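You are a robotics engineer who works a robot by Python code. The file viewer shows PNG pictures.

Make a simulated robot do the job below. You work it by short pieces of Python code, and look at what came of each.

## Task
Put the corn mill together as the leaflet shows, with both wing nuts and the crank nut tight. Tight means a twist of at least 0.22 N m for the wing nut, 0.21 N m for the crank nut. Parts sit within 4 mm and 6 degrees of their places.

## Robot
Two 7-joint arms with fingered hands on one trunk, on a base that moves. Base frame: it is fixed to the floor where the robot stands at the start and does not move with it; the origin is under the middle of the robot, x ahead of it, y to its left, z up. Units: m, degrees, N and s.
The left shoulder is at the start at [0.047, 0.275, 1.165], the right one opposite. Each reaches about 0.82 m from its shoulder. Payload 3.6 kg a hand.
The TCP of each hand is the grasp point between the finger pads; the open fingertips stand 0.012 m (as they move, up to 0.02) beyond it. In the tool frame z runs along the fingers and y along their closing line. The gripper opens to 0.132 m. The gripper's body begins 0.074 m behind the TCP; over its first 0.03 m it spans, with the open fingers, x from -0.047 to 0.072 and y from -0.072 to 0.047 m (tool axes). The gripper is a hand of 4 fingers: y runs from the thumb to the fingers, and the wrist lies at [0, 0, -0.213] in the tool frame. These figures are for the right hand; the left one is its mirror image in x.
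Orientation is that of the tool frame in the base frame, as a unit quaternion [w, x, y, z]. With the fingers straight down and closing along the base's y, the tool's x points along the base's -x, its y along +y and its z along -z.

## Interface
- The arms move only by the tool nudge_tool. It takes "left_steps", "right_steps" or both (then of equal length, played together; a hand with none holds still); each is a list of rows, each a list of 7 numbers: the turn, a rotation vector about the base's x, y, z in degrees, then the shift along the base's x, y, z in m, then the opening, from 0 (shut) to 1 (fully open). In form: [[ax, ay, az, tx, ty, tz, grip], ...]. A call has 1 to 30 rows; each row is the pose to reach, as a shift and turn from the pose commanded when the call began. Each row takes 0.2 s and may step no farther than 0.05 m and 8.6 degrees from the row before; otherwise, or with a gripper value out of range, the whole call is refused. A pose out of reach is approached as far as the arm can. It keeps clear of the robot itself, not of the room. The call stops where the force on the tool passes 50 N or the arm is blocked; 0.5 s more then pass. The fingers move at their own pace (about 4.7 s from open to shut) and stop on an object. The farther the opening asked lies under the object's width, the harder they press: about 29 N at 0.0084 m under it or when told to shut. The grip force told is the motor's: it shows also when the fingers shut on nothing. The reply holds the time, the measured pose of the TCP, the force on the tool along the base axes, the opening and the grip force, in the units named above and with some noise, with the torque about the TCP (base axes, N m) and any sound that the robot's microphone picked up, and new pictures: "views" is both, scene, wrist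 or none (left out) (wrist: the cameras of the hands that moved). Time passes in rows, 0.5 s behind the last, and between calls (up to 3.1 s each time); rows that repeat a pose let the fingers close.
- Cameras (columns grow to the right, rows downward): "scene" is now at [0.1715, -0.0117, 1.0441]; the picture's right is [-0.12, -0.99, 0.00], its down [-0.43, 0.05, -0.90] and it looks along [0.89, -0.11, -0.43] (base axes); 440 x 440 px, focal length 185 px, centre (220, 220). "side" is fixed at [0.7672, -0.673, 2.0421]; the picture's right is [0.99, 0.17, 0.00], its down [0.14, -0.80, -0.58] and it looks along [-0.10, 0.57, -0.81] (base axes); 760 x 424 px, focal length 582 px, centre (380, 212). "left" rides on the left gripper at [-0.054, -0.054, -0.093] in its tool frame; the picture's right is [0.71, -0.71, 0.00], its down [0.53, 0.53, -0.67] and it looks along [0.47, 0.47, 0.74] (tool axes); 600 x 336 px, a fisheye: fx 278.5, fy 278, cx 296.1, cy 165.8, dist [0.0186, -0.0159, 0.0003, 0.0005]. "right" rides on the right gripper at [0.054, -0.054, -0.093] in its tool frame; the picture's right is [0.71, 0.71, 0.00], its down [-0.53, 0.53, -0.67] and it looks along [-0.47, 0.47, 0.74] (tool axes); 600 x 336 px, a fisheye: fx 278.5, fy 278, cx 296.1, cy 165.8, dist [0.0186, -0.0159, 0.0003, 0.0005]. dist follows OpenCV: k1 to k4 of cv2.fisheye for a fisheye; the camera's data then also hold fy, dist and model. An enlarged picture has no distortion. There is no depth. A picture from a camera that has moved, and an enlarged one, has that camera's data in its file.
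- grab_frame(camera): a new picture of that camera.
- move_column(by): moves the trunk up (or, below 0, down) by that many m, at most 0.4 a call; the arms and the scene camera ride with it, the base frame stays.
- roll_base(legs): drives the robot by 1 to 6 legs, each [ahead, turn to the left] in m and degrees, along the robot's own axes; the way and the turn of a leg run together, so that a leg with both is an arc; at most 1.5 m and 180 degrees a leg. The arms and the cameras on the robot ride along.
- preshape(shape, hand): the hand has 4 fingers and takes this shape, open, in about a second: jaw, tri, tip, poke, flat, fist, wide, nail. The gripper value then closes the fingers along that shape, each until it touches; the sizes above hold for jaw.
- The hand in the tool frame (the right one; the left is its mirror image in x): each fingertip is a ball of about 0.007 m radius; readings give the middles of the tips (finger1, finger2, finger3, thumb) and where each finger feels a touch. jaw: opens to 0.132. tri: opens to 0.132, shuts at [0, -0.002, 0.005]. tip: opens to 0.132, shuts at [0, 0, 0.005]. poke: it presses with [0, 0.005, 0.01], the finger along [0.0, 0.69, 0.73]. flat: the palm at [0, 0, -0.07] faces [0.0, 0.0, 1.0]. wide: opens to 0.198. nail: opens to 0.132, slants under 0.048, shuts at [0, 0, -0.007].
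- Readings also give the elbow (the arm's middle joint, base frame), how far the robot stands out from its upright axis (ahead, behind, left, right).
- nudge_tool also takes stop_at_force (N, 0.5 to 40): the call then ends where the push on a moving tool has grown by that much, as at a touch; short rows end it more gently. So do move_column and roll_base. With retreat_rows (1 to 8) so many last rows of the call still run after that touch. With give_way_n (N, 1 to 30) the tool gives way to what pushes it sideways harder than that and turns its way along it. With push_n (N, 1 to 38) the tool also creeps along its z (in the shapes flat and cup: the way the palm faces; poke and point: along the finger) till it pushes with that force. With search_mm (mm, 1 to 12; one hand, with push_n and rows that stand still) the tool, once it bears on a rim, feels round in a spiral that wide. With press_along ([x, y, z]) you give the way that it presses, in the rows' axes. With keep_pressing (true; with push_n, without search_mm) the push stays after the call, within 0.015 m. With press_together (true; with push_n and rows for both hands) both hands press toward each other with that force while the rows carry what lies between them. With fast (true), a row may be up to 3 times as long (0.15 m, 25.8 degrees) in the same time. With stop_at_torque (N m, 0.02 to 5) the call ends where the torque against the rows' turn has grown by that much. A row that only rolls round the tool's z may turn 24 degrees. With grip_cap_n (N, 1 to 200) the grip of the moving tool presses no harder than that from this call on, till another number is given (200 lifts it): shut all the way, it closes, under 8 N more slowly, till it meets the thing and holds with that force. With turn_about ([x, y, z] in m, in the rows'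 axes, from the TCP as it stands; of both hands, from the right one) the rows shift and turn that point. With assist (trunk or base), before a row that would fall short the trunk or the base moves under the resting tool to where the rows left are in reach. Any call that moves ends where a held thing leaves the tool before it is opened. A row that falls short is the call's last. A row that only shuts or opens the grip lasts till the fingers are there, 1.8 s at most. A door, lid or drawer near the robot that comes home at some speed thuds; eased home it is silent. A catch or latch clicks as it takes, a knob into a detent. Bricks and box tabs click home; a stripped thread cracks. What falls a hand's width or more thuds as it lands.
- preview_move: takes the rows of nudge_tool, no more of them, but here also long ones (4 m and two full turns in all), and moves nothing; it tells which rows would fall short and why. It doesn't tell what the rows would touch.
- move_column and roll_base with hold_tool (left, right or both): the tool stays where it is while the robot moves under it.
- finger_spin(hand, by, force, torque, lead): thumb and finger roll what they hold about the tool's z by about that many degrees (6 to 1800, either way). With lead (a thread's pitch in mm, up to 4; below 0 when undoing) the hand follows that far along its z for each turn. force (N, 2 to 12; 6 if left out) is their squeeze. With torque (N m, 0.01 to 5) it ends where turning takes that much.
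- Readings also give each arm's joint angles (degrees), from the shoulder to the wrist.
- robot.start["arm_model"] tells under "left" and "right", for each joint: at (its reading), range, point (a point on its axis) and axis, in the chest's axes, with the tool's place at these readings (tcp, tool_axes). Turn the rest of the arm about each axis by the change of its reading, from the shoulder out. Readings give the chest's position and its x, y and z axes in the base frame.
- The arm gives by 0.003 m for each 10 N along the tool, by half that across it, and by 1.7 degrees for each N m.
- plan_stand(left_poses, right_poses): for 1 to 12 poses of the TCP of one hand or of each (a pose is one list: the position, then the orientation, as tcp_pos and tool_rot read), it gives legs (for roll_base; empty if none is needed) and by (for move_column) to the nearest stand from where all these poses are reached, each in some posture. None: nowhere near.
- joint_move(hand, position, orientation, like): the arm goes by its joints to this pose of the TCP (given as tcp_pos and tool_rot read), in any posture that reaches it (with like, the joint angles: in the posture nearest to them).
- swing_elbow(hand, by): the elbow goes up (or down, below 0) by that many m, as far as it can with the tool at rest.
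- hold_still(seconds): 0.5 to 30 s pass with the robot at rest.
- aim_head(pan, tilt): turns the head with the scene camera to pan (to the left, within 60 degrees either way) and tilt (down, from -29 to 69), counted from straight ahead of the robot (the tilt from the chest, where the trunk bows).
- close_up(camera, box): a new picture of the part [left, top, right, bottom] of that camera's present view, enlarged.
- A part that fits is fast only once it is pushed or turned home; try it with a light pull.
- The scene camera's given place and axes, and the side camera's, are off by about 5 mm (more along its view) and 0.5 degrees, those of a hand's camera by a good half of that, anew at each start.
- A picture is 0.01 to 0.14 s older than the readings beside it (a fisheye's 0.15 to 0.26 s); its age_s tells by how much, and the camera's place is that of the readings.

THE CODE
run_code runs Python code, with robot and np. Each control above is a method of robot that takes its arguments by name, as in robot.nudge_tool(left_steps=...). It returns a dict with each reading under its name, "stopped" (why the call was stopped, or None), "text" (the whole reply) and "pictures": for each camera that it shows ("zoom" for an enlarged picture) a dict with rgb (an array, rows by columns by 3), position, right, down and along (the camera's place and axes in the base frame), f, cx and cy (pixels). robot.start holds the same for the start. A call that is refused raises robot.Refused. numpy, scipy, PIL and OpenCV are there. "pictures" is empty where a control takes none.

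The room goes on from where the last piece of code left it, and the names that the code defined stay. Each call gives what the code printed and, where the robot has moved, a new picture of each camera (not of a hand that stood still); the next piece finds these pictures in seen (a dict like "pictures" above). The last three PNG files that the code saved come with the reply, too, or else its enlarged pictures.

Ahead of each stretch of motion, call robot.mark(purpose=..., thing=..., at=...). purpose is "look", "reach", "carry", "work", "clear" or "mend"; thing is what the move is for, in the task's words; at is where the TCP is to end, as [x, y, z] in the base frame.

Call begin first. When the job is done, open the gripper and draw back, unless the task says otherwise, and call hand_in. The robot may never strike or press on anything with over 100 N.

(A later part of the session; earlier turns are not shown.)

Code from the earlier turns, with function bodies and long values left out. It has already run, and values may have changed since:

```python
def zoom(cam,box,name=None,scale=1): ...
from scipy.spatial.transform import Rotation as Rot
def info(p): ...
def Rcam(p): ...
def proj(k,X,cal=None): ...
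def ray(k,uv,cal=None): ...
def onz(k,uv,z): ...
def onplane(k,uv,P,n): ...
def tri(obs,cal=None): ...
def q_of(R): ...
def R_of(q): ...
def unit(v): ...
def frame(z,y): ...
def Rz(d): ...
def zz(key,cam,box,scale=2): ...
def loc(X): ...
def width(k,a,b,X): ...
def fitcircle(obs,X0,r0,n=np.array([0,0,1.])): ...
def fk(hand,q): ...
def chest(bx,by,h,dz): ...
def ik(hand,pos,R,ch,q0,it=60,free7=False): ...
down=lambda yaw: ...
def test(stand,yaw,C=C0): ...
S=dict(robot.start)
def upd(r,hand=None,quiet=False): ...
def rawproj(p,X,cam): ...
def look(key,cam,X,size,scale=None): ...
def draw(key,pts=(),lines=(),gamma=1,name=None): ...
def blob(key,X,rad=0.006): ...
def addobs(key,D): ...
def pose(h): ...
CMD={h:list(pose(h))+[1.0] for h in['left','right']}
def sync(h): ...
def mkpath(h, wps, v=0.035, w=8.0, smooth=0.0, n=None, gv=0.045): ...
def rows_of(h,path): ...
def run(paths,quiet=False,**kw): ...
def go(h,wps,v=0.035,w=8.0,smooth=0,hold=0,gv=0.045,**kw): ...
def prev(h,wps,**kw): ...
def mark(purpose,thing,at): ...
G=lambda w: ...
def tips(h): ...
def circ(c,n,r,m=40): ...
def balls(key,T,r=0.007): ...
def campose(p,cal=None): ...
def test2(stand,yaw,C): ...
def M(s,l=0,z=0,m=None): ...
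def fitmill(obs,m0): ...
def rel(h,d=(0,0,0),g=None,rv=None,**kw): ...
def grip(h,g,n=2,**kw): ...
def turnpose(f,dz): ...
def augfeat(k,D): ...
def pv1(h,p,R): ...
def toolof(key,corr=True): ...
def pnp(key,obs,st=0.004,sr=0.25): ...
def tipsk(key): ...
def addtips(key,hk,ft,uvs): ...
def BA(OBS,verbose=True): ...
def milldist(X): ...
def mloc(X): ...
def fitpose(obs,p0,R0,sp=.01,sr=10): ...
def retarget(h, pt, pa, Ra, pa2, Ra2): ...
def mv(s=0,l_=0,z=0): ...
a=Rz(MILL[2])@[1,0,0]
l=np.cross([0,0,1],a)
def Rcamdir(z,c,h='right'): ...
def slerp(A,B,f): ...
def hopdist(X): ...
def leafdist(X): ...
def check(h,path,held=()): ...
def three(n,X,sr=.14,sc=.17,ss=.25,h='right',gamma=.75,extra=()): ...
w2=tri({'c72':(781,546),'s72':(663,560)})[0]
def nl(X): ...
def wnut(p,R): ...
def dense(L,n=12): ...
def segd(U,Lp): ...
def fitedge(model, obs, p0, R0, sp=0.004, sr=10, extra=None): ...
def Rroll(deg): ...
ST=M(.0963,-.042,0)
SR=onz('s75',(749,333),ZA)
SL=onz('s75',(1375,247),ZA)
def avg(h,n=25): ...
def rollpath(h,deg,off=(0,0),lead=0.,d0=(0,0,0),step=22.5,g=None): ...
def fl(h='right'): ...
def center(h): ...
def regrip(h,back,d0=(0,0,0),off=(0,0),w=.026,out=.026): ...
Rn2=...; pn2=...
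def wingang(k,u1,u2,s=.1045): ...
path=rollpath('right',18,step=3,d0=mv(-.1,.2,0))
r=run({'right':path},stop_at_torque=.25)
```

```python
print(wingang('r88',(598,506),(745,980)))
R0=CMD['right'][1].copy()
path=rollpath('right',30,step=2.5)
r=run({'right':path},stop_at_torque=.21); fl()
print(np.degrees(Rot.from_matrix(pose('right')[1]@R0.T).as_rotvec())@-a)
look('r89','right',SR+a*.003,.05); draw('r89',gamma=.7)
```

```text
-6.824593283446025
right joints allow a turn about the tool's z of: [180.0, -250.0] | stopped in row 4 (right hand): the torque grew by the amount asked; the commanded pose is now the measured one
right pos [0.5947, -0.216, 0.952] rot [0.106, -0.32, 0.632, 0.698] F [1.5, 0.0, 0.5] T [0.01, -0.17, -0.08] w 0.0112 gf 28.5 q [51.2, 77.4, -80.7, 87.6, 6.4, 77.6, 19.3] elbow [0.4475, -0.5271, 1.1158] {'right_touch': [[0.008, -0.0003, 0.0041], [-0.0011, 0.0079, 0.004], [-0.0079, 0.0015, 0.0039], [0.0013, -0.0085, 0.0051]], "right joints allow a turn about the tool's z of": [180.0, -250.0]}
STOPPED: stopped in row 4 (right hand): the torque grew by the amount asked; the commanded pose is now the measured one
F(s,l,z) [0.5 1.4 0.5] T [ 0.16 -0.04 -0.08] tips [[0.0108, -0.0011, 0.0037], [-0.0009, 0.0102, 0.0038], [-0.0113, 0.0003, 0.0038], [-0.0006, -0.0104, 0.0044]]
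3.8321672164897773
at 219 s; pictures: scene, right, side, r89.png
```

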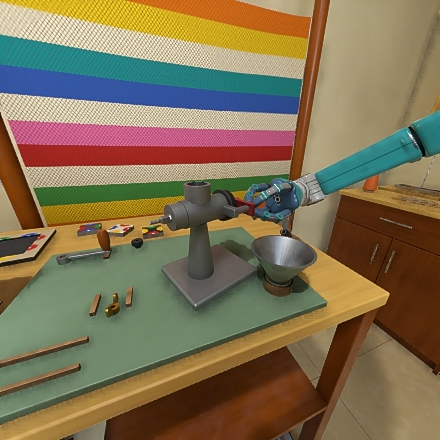

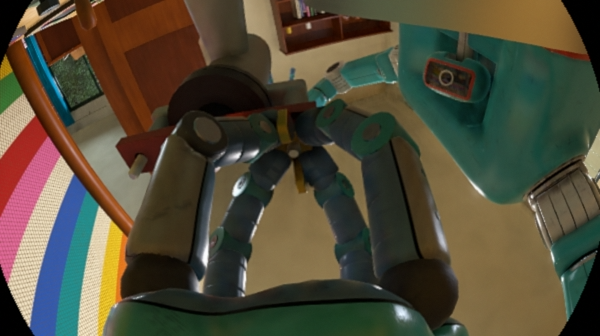

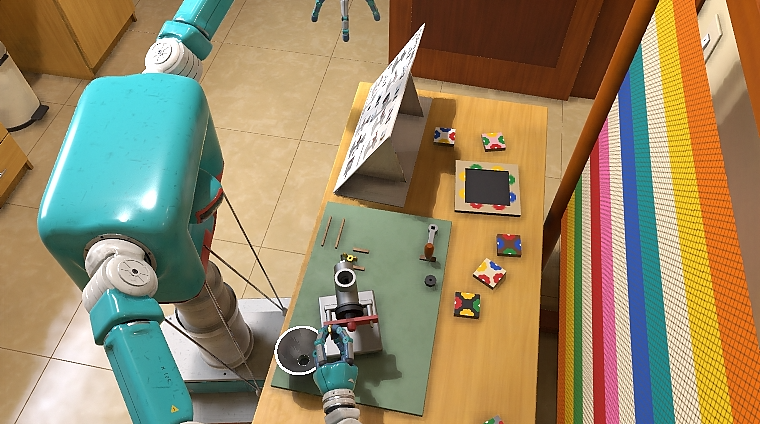

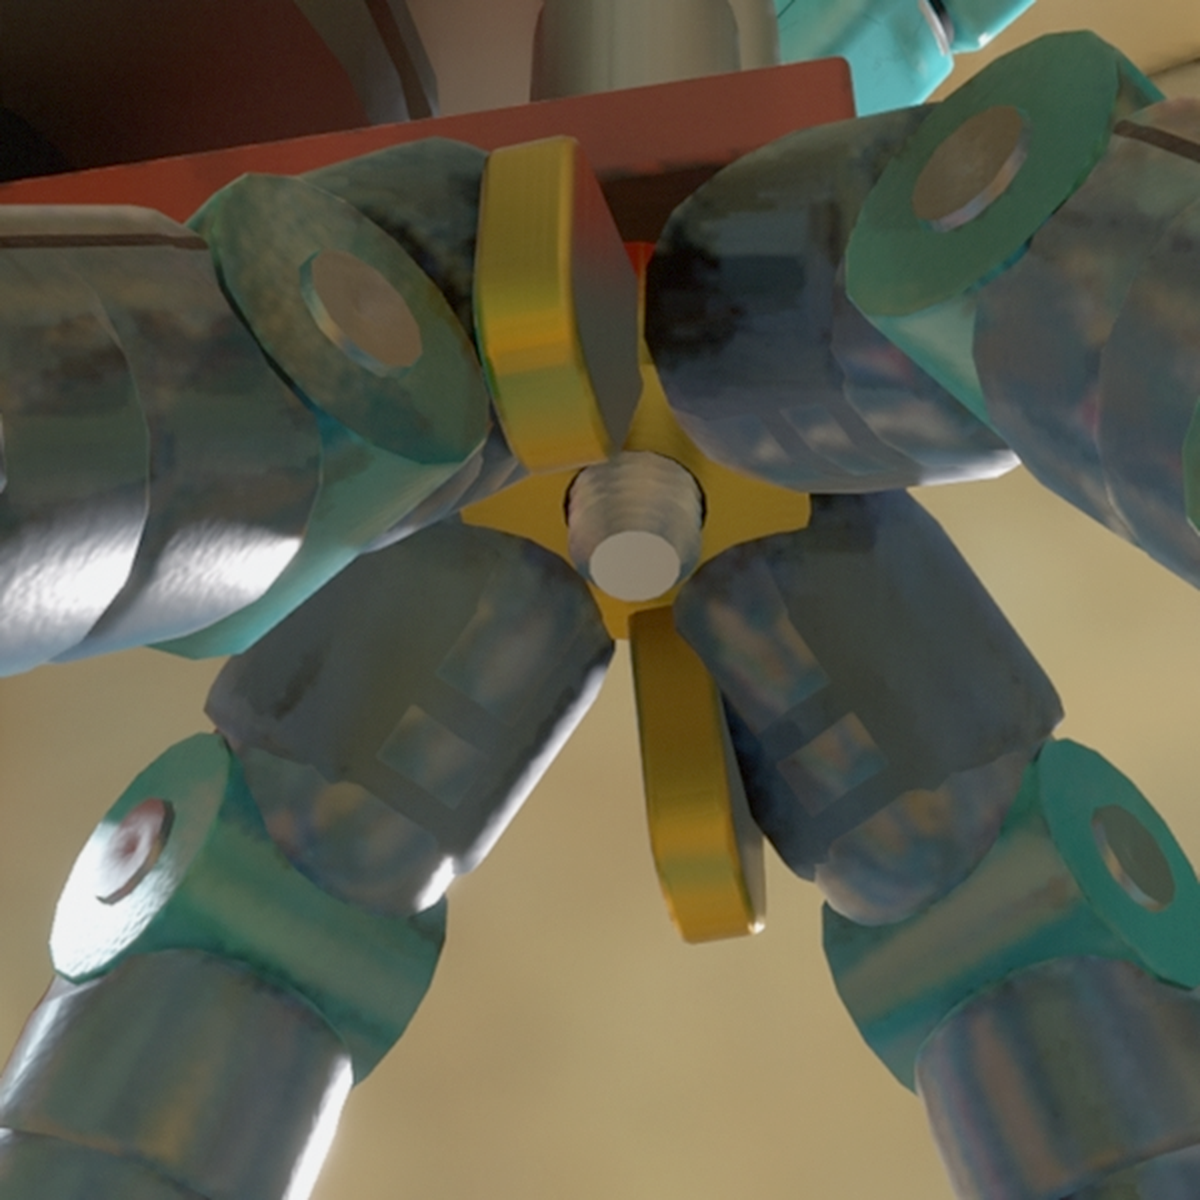

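```python
print(wingang('r89',(568,465),(717,938)))
p,R,g=CMD['right']; Rw=down(217); Rm=Rroll(20)
mark('clear','wing nut',p+mv(28,0,0))
R0=Rot.from_rotvec(a*np.radians(6)).as_matrix()@R
pre=[(p,R0,G(.026)),(p+mv(13,0,0),R0,G(.026)),(p+mv(27,0,0),R0,G(.026))]
pre+=[(p+mv(27+5*i,4*i*i/2,3*i*i/2),slerp(R0,Rm,i/4),G(.026)) for i in(1,2,3,4)]
save=list(CMD['right']); CMD['right']=list(pre[-1])
wp=[(M(.15,.02,.055),slerp(Rm,Rw,.08),None),((.70,-.14,1.05),slerp(Rm,Rw,.5),None),((.68,.04,.97),slerp(Rm,Rw,.92),G(.019)),(w2+[0.01,0.008,.07],Rw,None),(w2+[0,0,.034],Rw,None)]
path=mkpath('right',wp,v=.033,w=8,smooth=2); CMD['right']=save
check('right',pre+path)
print([round(np.degrees(Rot.from_matrix(B[1]@A[1].T).magnitude()),1) for A,B in zip(pre,pre[1:])])
```

```text
-3.455740004423715
26 rows {('hand', 'mill'): (-0.008, 0), ('hand', 'hop'): (0.017, 0), ('cam', 'hop'): (0.033, 0)} q end [ 90.  27. -92.  92. -89.  71. -33.] J7 [-55.  14.]
[np.float64(0.0), np.float64(0.0), np.float64(18.4), np.float64(18.4), np.float64(18.4), np.float64(18.4)]
at 219 s; pictures: none, as the robot has not moved
```

```python
pre[0]=(p,R,G(.026))
r=run({'right':pre[:1]},quiet=True)
mark('reach','wing nut',w2+[0,0,.004])
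r=run({'right':pre[1:]+path})
look('r90','right',w2,.10); look('c90','scene',w2+[0,0,.01],.14); look('s90','side',M(.09,0,0),.22)
draw('r90',[w2],[circ(w2,[0,0,1],.0077)]+balls('r90',tipsk('r90')),gamma=.7); draw('c90',[w2],balls('c90',tipsk('r90')),gamma=.7); draw('s90',[SL,SR],gamma=.7)
print(S['right_fingertips'])
```

```text
Traceback (most recent call last):
  File "code101", line 4, in <module>
    r=run({'right':pre[1:]+path})
  File "code16", line 31, in run
    r=robot.nudge_tool(**{h+'_steps':rows_of(h,p[i:i+30]) for h,p in paths.items()},**kw)
Refused: row 3 steps farther than a row can; nothing moved
at 221 s; pictures: scene, right, side
```

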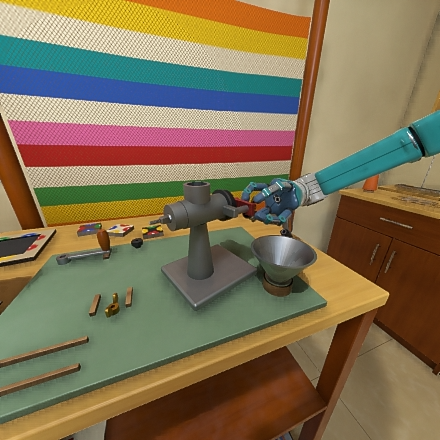

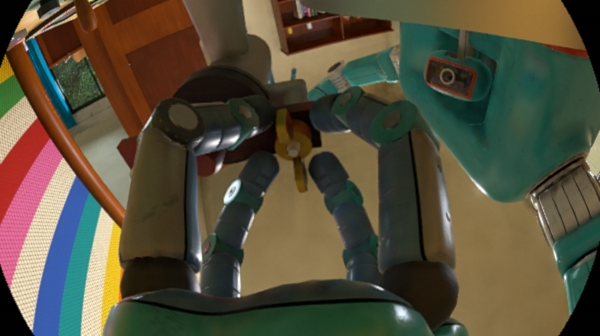

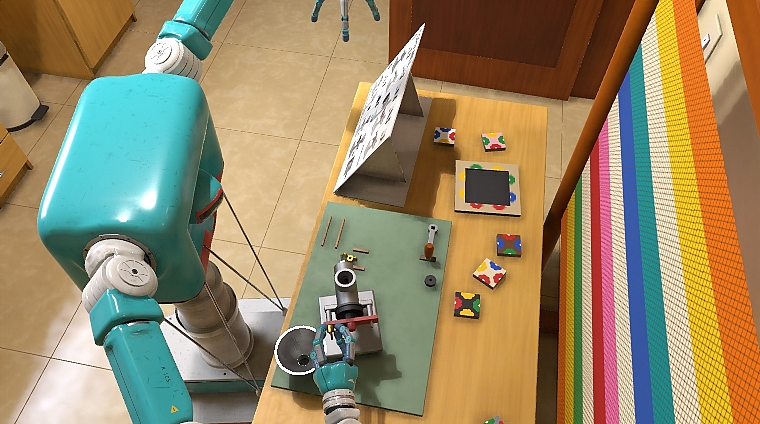

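```python
p,R,g=CMD['right']
wp=[(p+mv(13,0,0),R0,None),(p+mv(30,0,0),R0,None),(M(.15,.0,.06),slerp(R0,Rw,.25),None),((.70,-.14,1.06),slerp(R0,Rw,.6),None),((.68,.04,.97),slerp(R0,Rw,.93),G(.019)),(w2+[0.01,0.008,.07],Rw,None),(w2+[0,0,.034],Rw,None)]
path=[(p+mv(10,0,0),R0,g)]+mkpath('right',wp,v=.033,w=8.2,smooth=1); check('right',path); print([mloc(x[0]) for x in path[:5]])
r=run({'right':path})
look('r90','right',w2,.10); look('c90','scene',w2+[0,0,.01],.14); look('s90','side',M(.09,0,0),.22)
draw('r90',[w2],[circ(w2,[0,0,1],.0077)]+balls('r90',tipsk('r90')),gamma=.7); draw('c90',[w2],balls('c90',tipsk('r90')),gamma=.7); draw('s90',[SL,SR],gamma=.7)
print(S['right_fingertips'])
```

```text
26 rows {('hand', 'mill'): (0.002, 0), ('hand', 'hop'): (0.019, 0)} q end [ 126.    8. -140.   91.  -25.   31.  -65.] J7 [-74.  14.]
[array([104.2, -43.3,   1.9]), array([113.3, -41.7,   4. ]), array([126.1, -36.5,  11.1]), array([133. , -28.5,  21.8]), array([138.1, -20. ,  33.2])]
right hand out of reach, approached as far as the arm can: row 9 (row 9: joint 6 at its end (1 is at the shoulder); short by 0.01 m and 4.0 degrees) | right joints allow a turn about the tool's z of: [200.0, -160.0]
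right pos [0.6625, -0.2362, 1.018] rot [-0.12, 0.703, -0.39, -0.583] F [-0.3, -0.1, 0.4] T [-0.05, 0.02, 0.0] w 0.0273 gf 0.1 q [87.1, 55.8, -115.9, 47.8, 2.0, 115.2, -20.8] elbow [0.5456, -0.397, 1.184] {'right hand out of reach, approached as far as the arm can': 'row 9 (row 9: joint 6 at its end (1 is at the shoulder); short by 0.01 m and 4.0 degrees)', "right joints allow a turn about the tool's z of": [200.0, -160.0]}
[[0.0202, -0.0003, 0.0041], [0.0002, 0.0201, 0.0053], [-0.0194, -0.0002, 0.0064], [0.0001, -0.0199, 0.005]]
at 224 s; pictures: scene, right, side, r90.png, c90.png, s90.png
```

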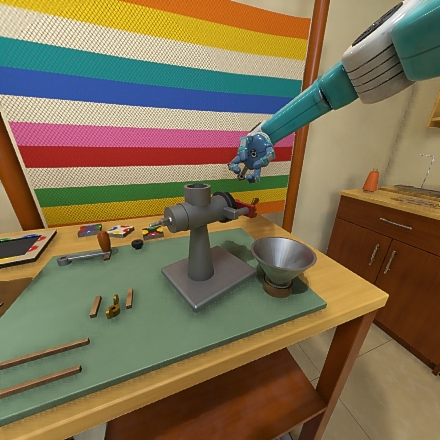

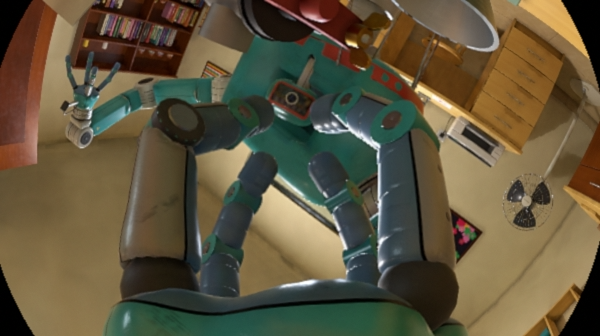

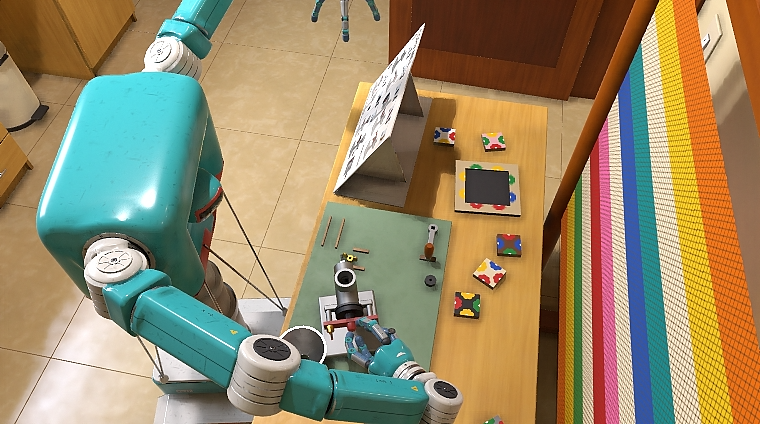

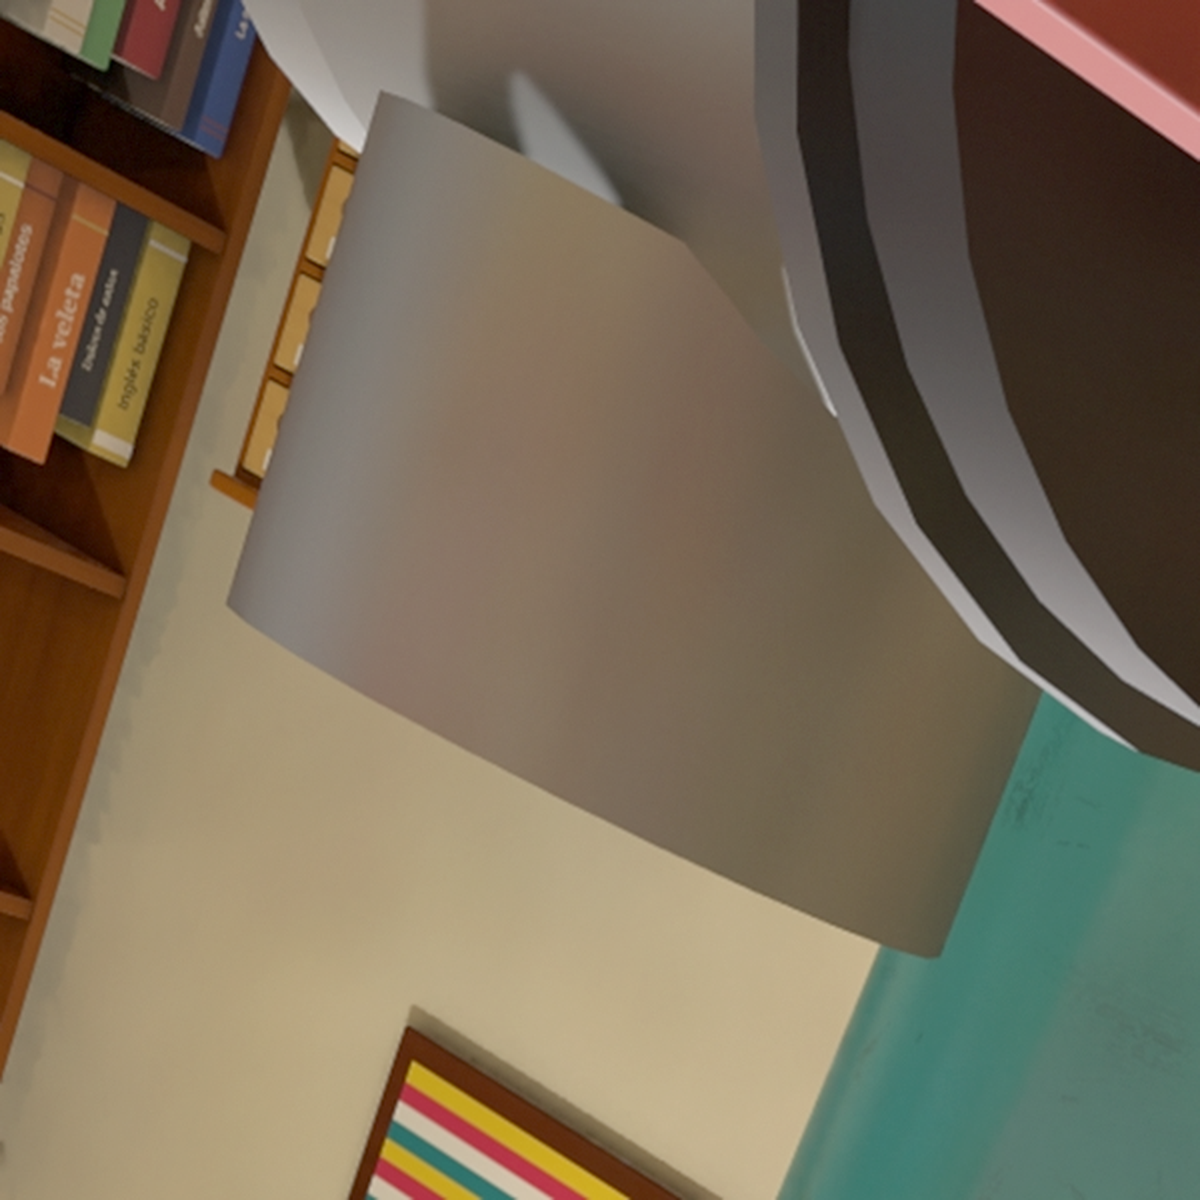

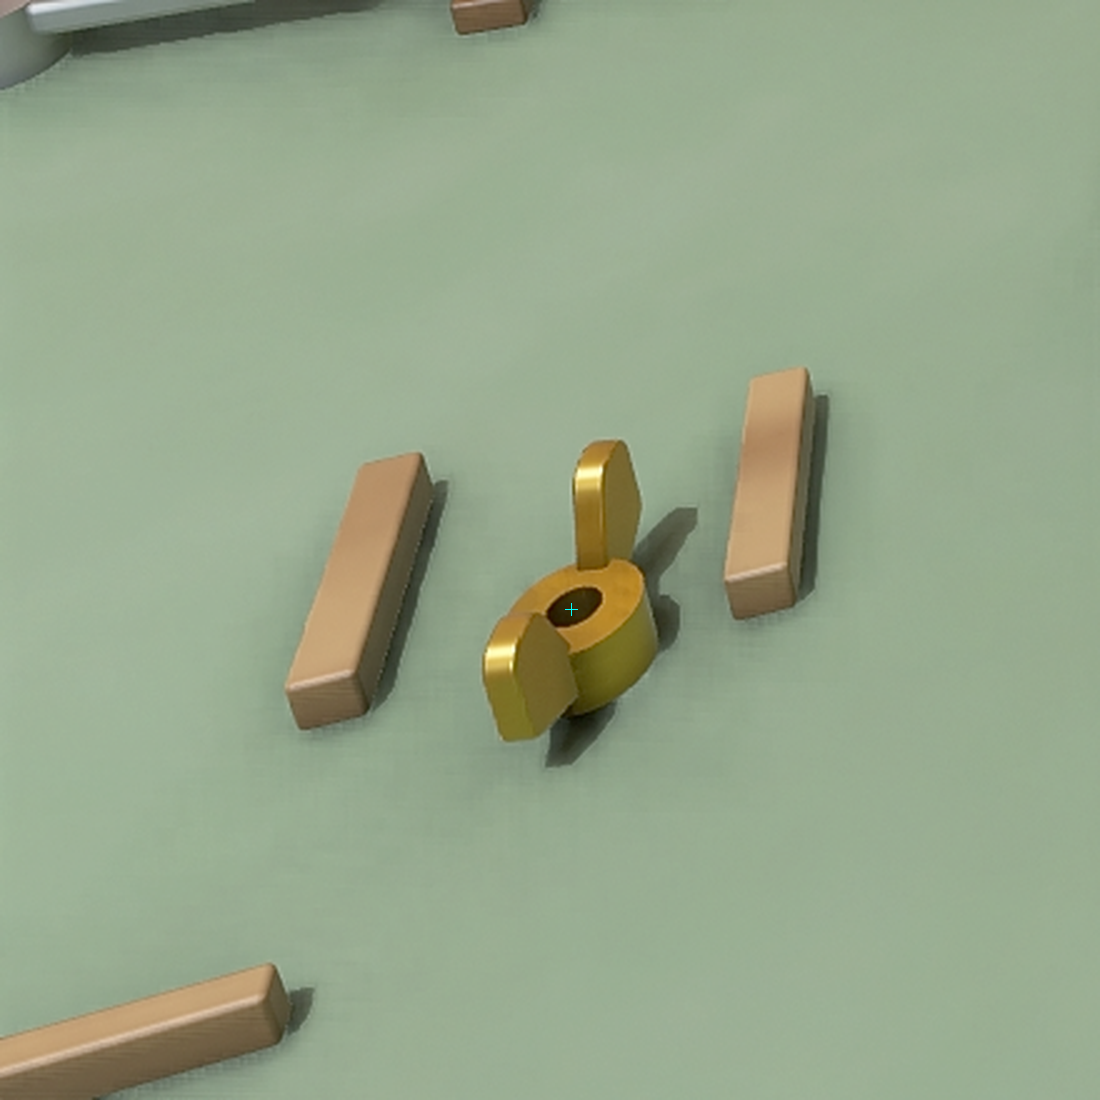

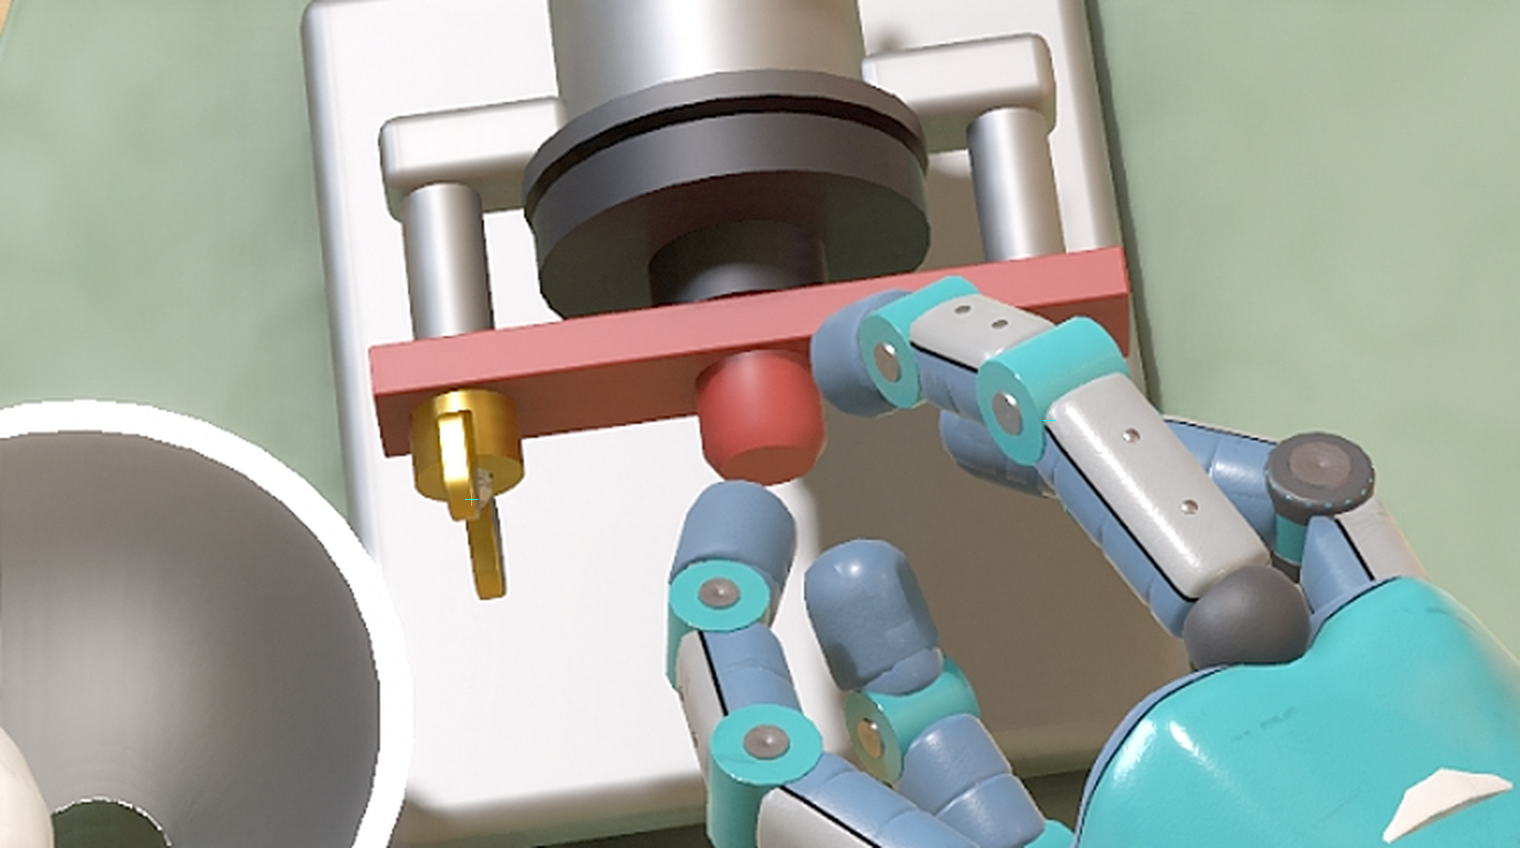

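```python
def run(paths,quiet=False,**kw):
    n=max(len(p) for p in paths.values()); paths={h:p+[p[-1]]*(n-len(p)) for h,p in paths.items()}
    for i in range(0,n,30):
        r=robot.nudge_tool(**{h+'_steps':rows_of(h,p[i:i+30]) for h,p in paths.items()},**kw)
        if not r['stopped'] and 'out of reach' in r['text']: r['stopped']='out of reach'
        last=i+30>=n or r['stopped']
        upd(r,list(paths)[0] if len(paths)==1 else None,quiet=(quiet and r['stopped']!='out of reach') or not last)
        for h,p in paths.items():
            CMD[h]=list(p[i:i+30][-1])
            if r['stopped'] or 'push_n' in kw or 'give_way_n' in kw: sync(h)
        if r['stopped']:
            if not quiet: print('STOPPED:',r['stopped'])
            break
    return r
def swing(A,B,f,fr=None):
    # tool z goes on the great circle by f, the roll by fr
    ax=np.cross(A[:,2],B[:,2]); ang=np.arctan2(np.linalg.norm(ax),A[:,2]@B[:,2]); ax=unit(ax)*ang
    tw=Rot.from_matrix((Rot.from_rotvec(ax).as_matrix()@A).T@B).as_rotvec()[2]
    return Rot.from_rotvec(ax*f).as_matrix()@A@Rz(np.degrees(tw)*(f if fr is None else fr))
sync('right'); CMD['right'][2]=G(.026); p,R,g=CMD['right']
wp=[((.672,-.19,1.04),swing(R,Rw,.35,.3),None),((.69,-.12,1.05),swing(R,Rw,.6,.6),None),((.68,.04,.97),swing(R,Rw,.95),G(.019)),(w2+[0.01,0.008,.07],Rw,None),(w2+[0,0,.034],Rw,None)]
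path=mkpath('right',wp,v=.033,w=8.2,smooth=2); check('right',path)
print(robot.preview_move(right_steps=rows_of('right',path))['text'])
```

```text
19 rows {} q end [ 112.   20. -120.   91.  -63.   45.  -41.] J7 [-59. -26.]
every row is in reach
right fingertips at the last pose, as now bent (base frame): [[0.596, 0.047, 0.849], [0.592, 0.019, 0.849], [0.564, 0.023, 0.848], [0.568, 0.051, 0.849]]
at 224 s; pictures: scene, side
```

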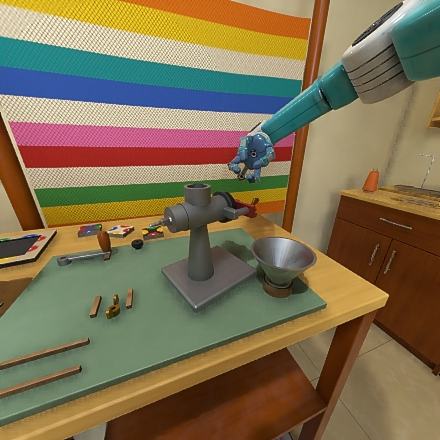

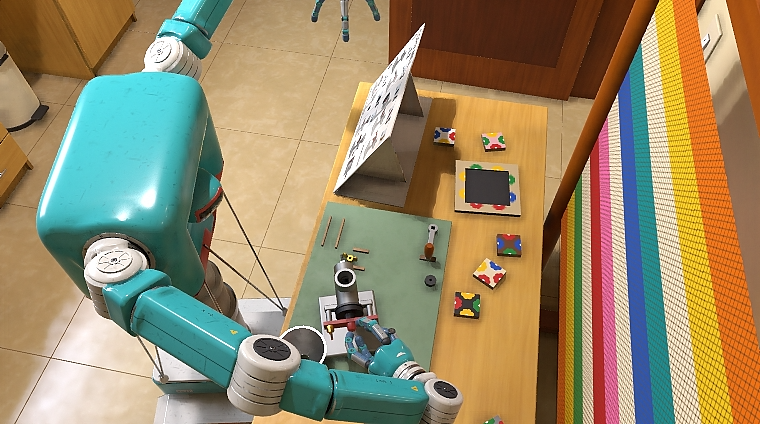

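```python
r=run({'right':path})
look('r90','right',w2,.10); look('c90','scene',w2+[0,0,.01],.14); look('s90','side',M(.09,0,0),.22)
draw('r90',[w2],[circ(w2,[0,0,1],.0077)]+balls('r90',tipsk('r90')),gamma=.7); draw('c90',[w2],balls('c90',tipsk('r90')),gamma=.7); draw('s90',[SL,SR],gamma=.7)
print(S['right_fingertips'])
```

```text
right joints allow a turn about the tool's z of: [90.0, -130.0]
right pos [0.5791, 0.0373, 0.8536] rot [-0.002, 0.948, 0.318, 0.002] F [0.6, 1.2, 0.4] T [-0.01, 0.02, -0.03] w 0.0182 gf 0.0 q [112.2, 20.6, -119.6, 92.0, -63.4, 45.9, -40.1] elbow [0.5393, -0.1783, 1.2601] {"right joints allow a turn about the tool's z of": [90.0, -130.0]}
[[0.0165, 0.0, 0.0067], [0.0004, 0.0156, 0.0065], [-0.0156, 0.0003, 0.0067], [0.0002, -0.0161, 0.0051]]
at 228 s; pictures: scene, right, side, r90.png, c90.png, s90.png
```

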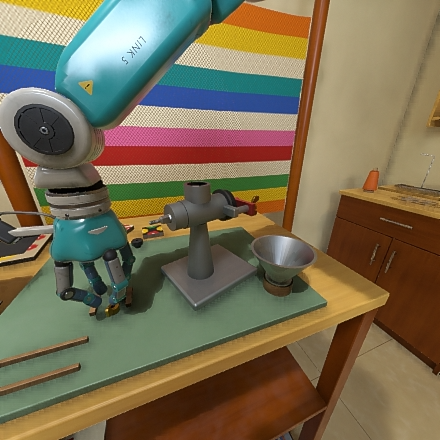

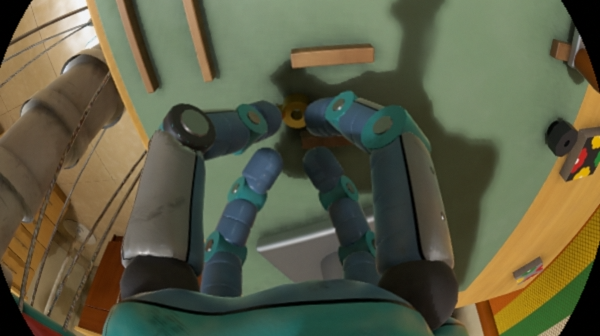

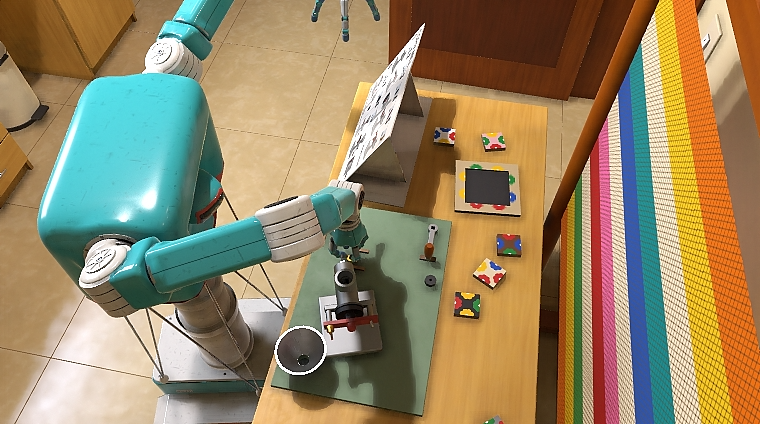

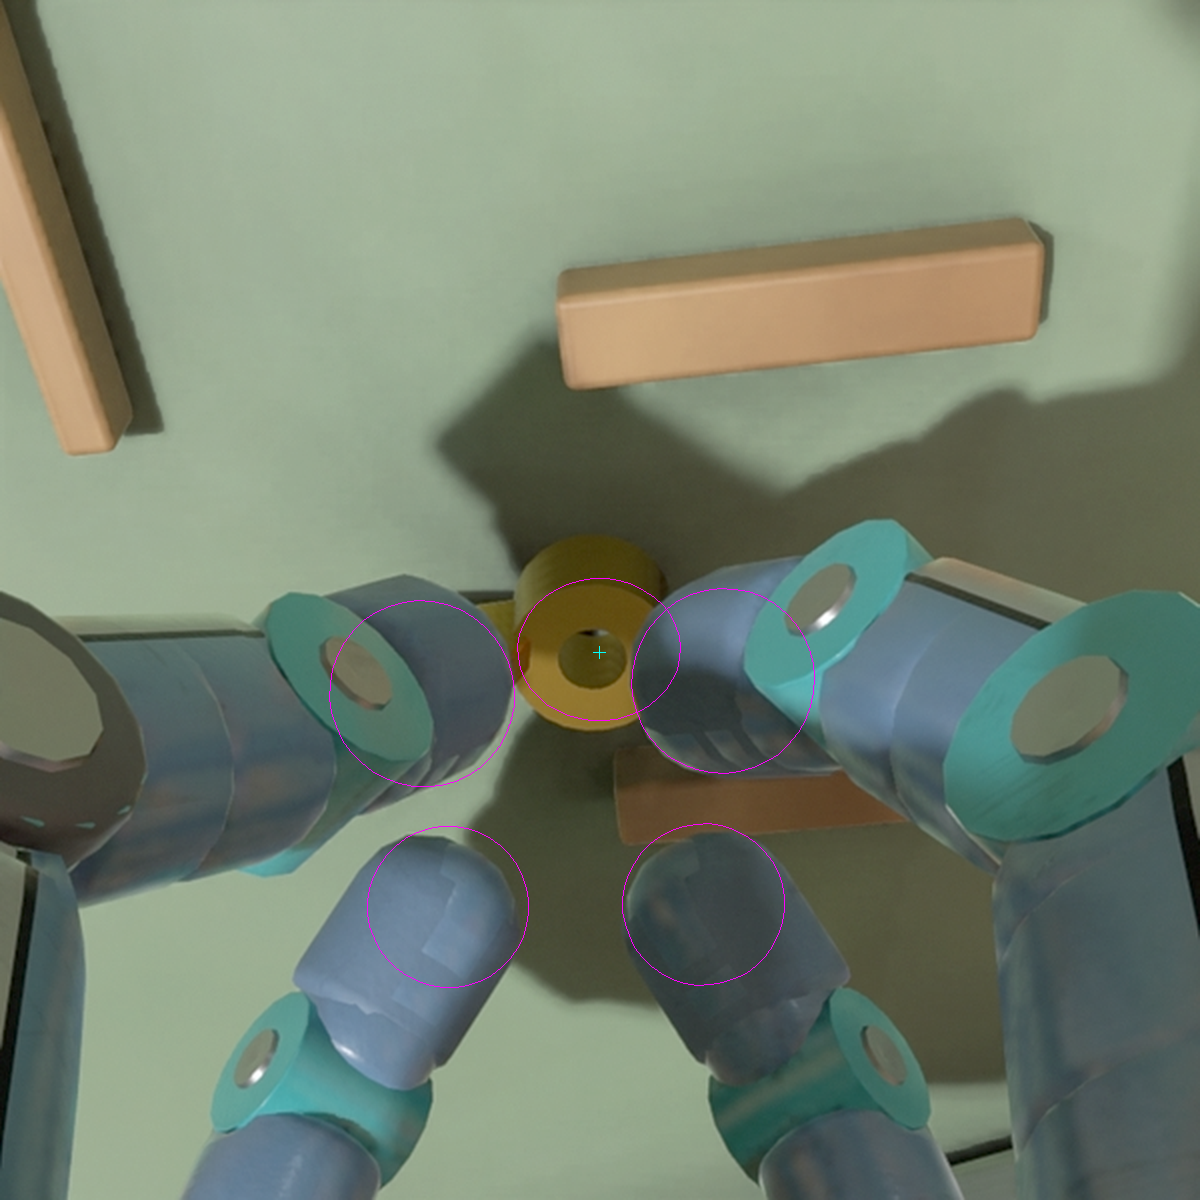

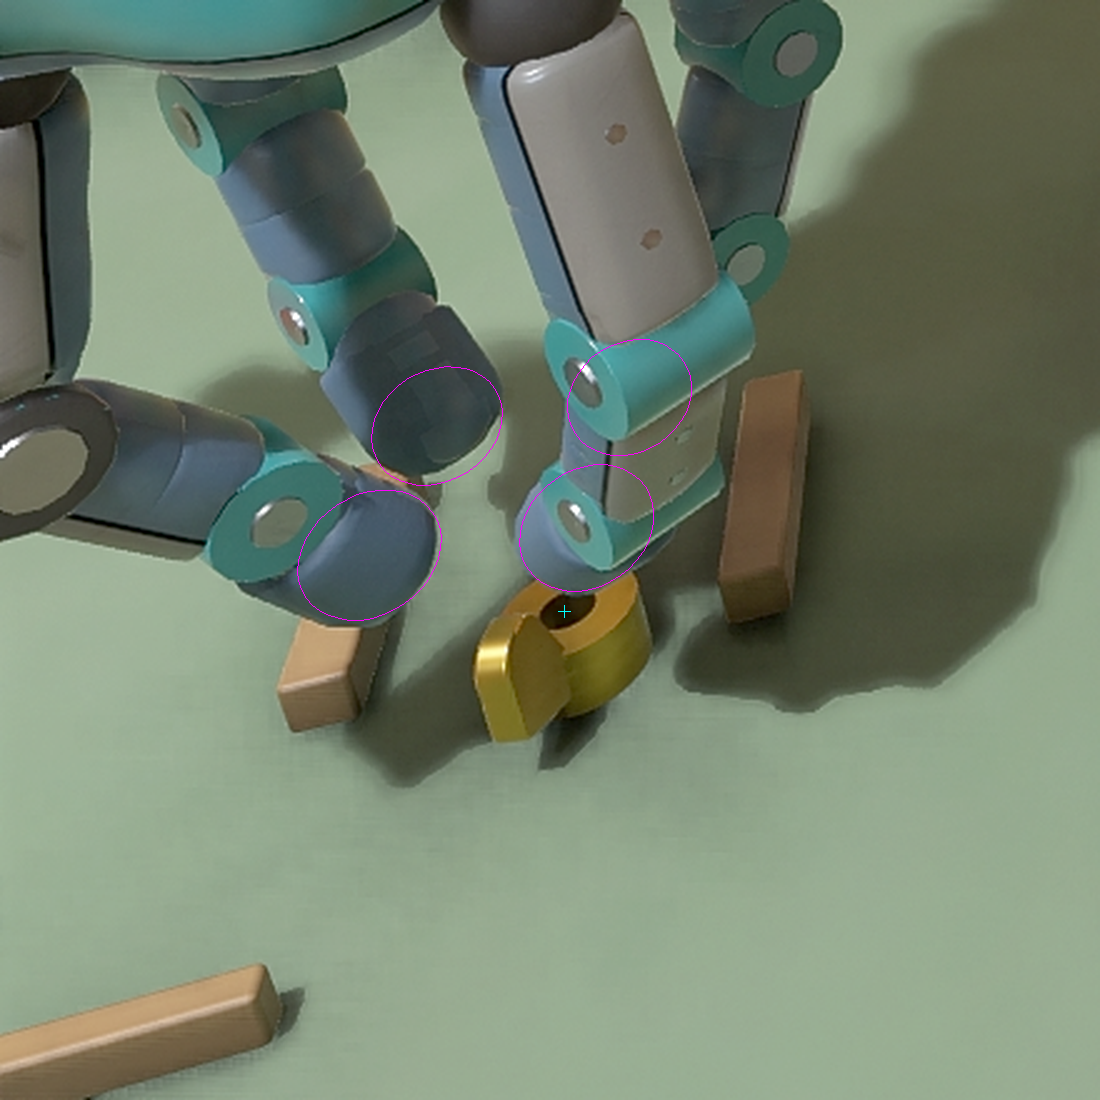

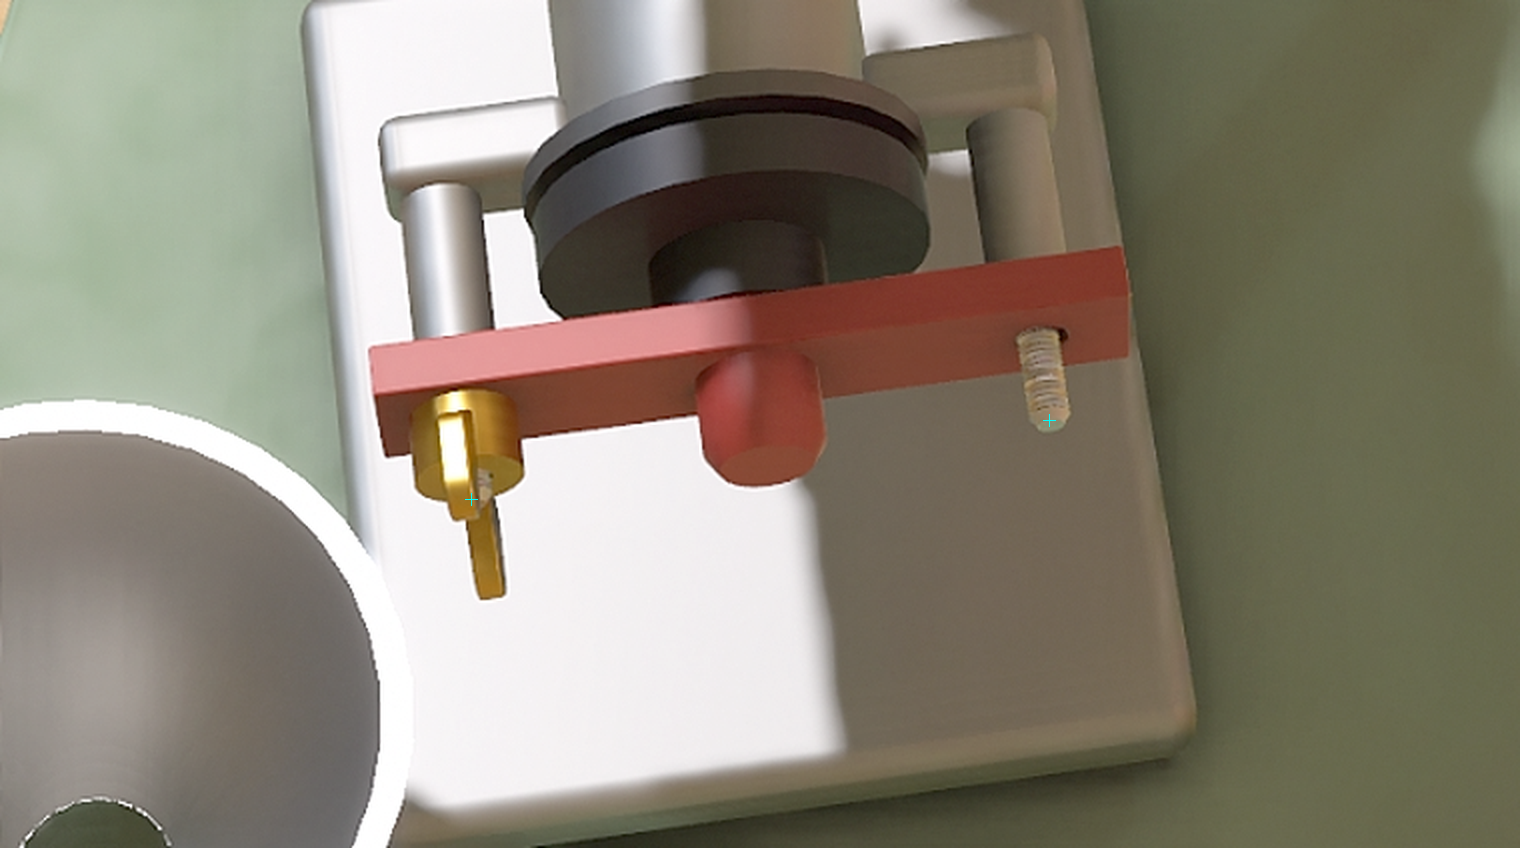

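```python
print(toolof('r90',False)[0])
stA=tri({'c72':(602,598),'s72':(697,458)})[0]
pnp('r90',[(w2,(592.5,659))])
pt,Rt=toolof('r90'); print(pt-w2,np.degrees(Rot.from_matrix(Rt@CMD['right'][1].T).as_rotvec()))
print([np.round((onz('r90',uv,z)-w2)*1000,1) for uv,z in(((616,790),.8178),((850,782),.8178),((620,843),.8178),((615,750),.81),((568,389),.8178),((1036,337),.8178))])
T=np.array([[.016,0,.006],[0,.016,.006],[-.016,0,.006],[0,-.016,.006]]); TW=pt+T@Rt.T
draw('c90',[w2],balls('c90',TW),gamma=.7); draw('r90',[w2],balls('r90',TW)+wnut(w2-[0,0,.0103],Rz(-12)),gamma=.7)
```

```text
[0.5788 0.0374 0.8515]
pnp r90 [ 0.7  0.4 -0.3] [ 0.01 -0.01  0.  ] res [ 0. -0.]
[-0.0016  0.0013  0.031 ] [ 0.2186 -0.1618  0.0487]
[array([  0.1, -17.2,  -2.3]), array([ 24.1, -19.5,  -2.3]), array([ -0.4, -24.2,  -2.3]), array([  0. , -17.6, -10.1]), array([ 1.4, 25. , -2.3]), array([40.4, 23.9, -2.3])]
at 228 s; pictures: c90.png, r90.png
```

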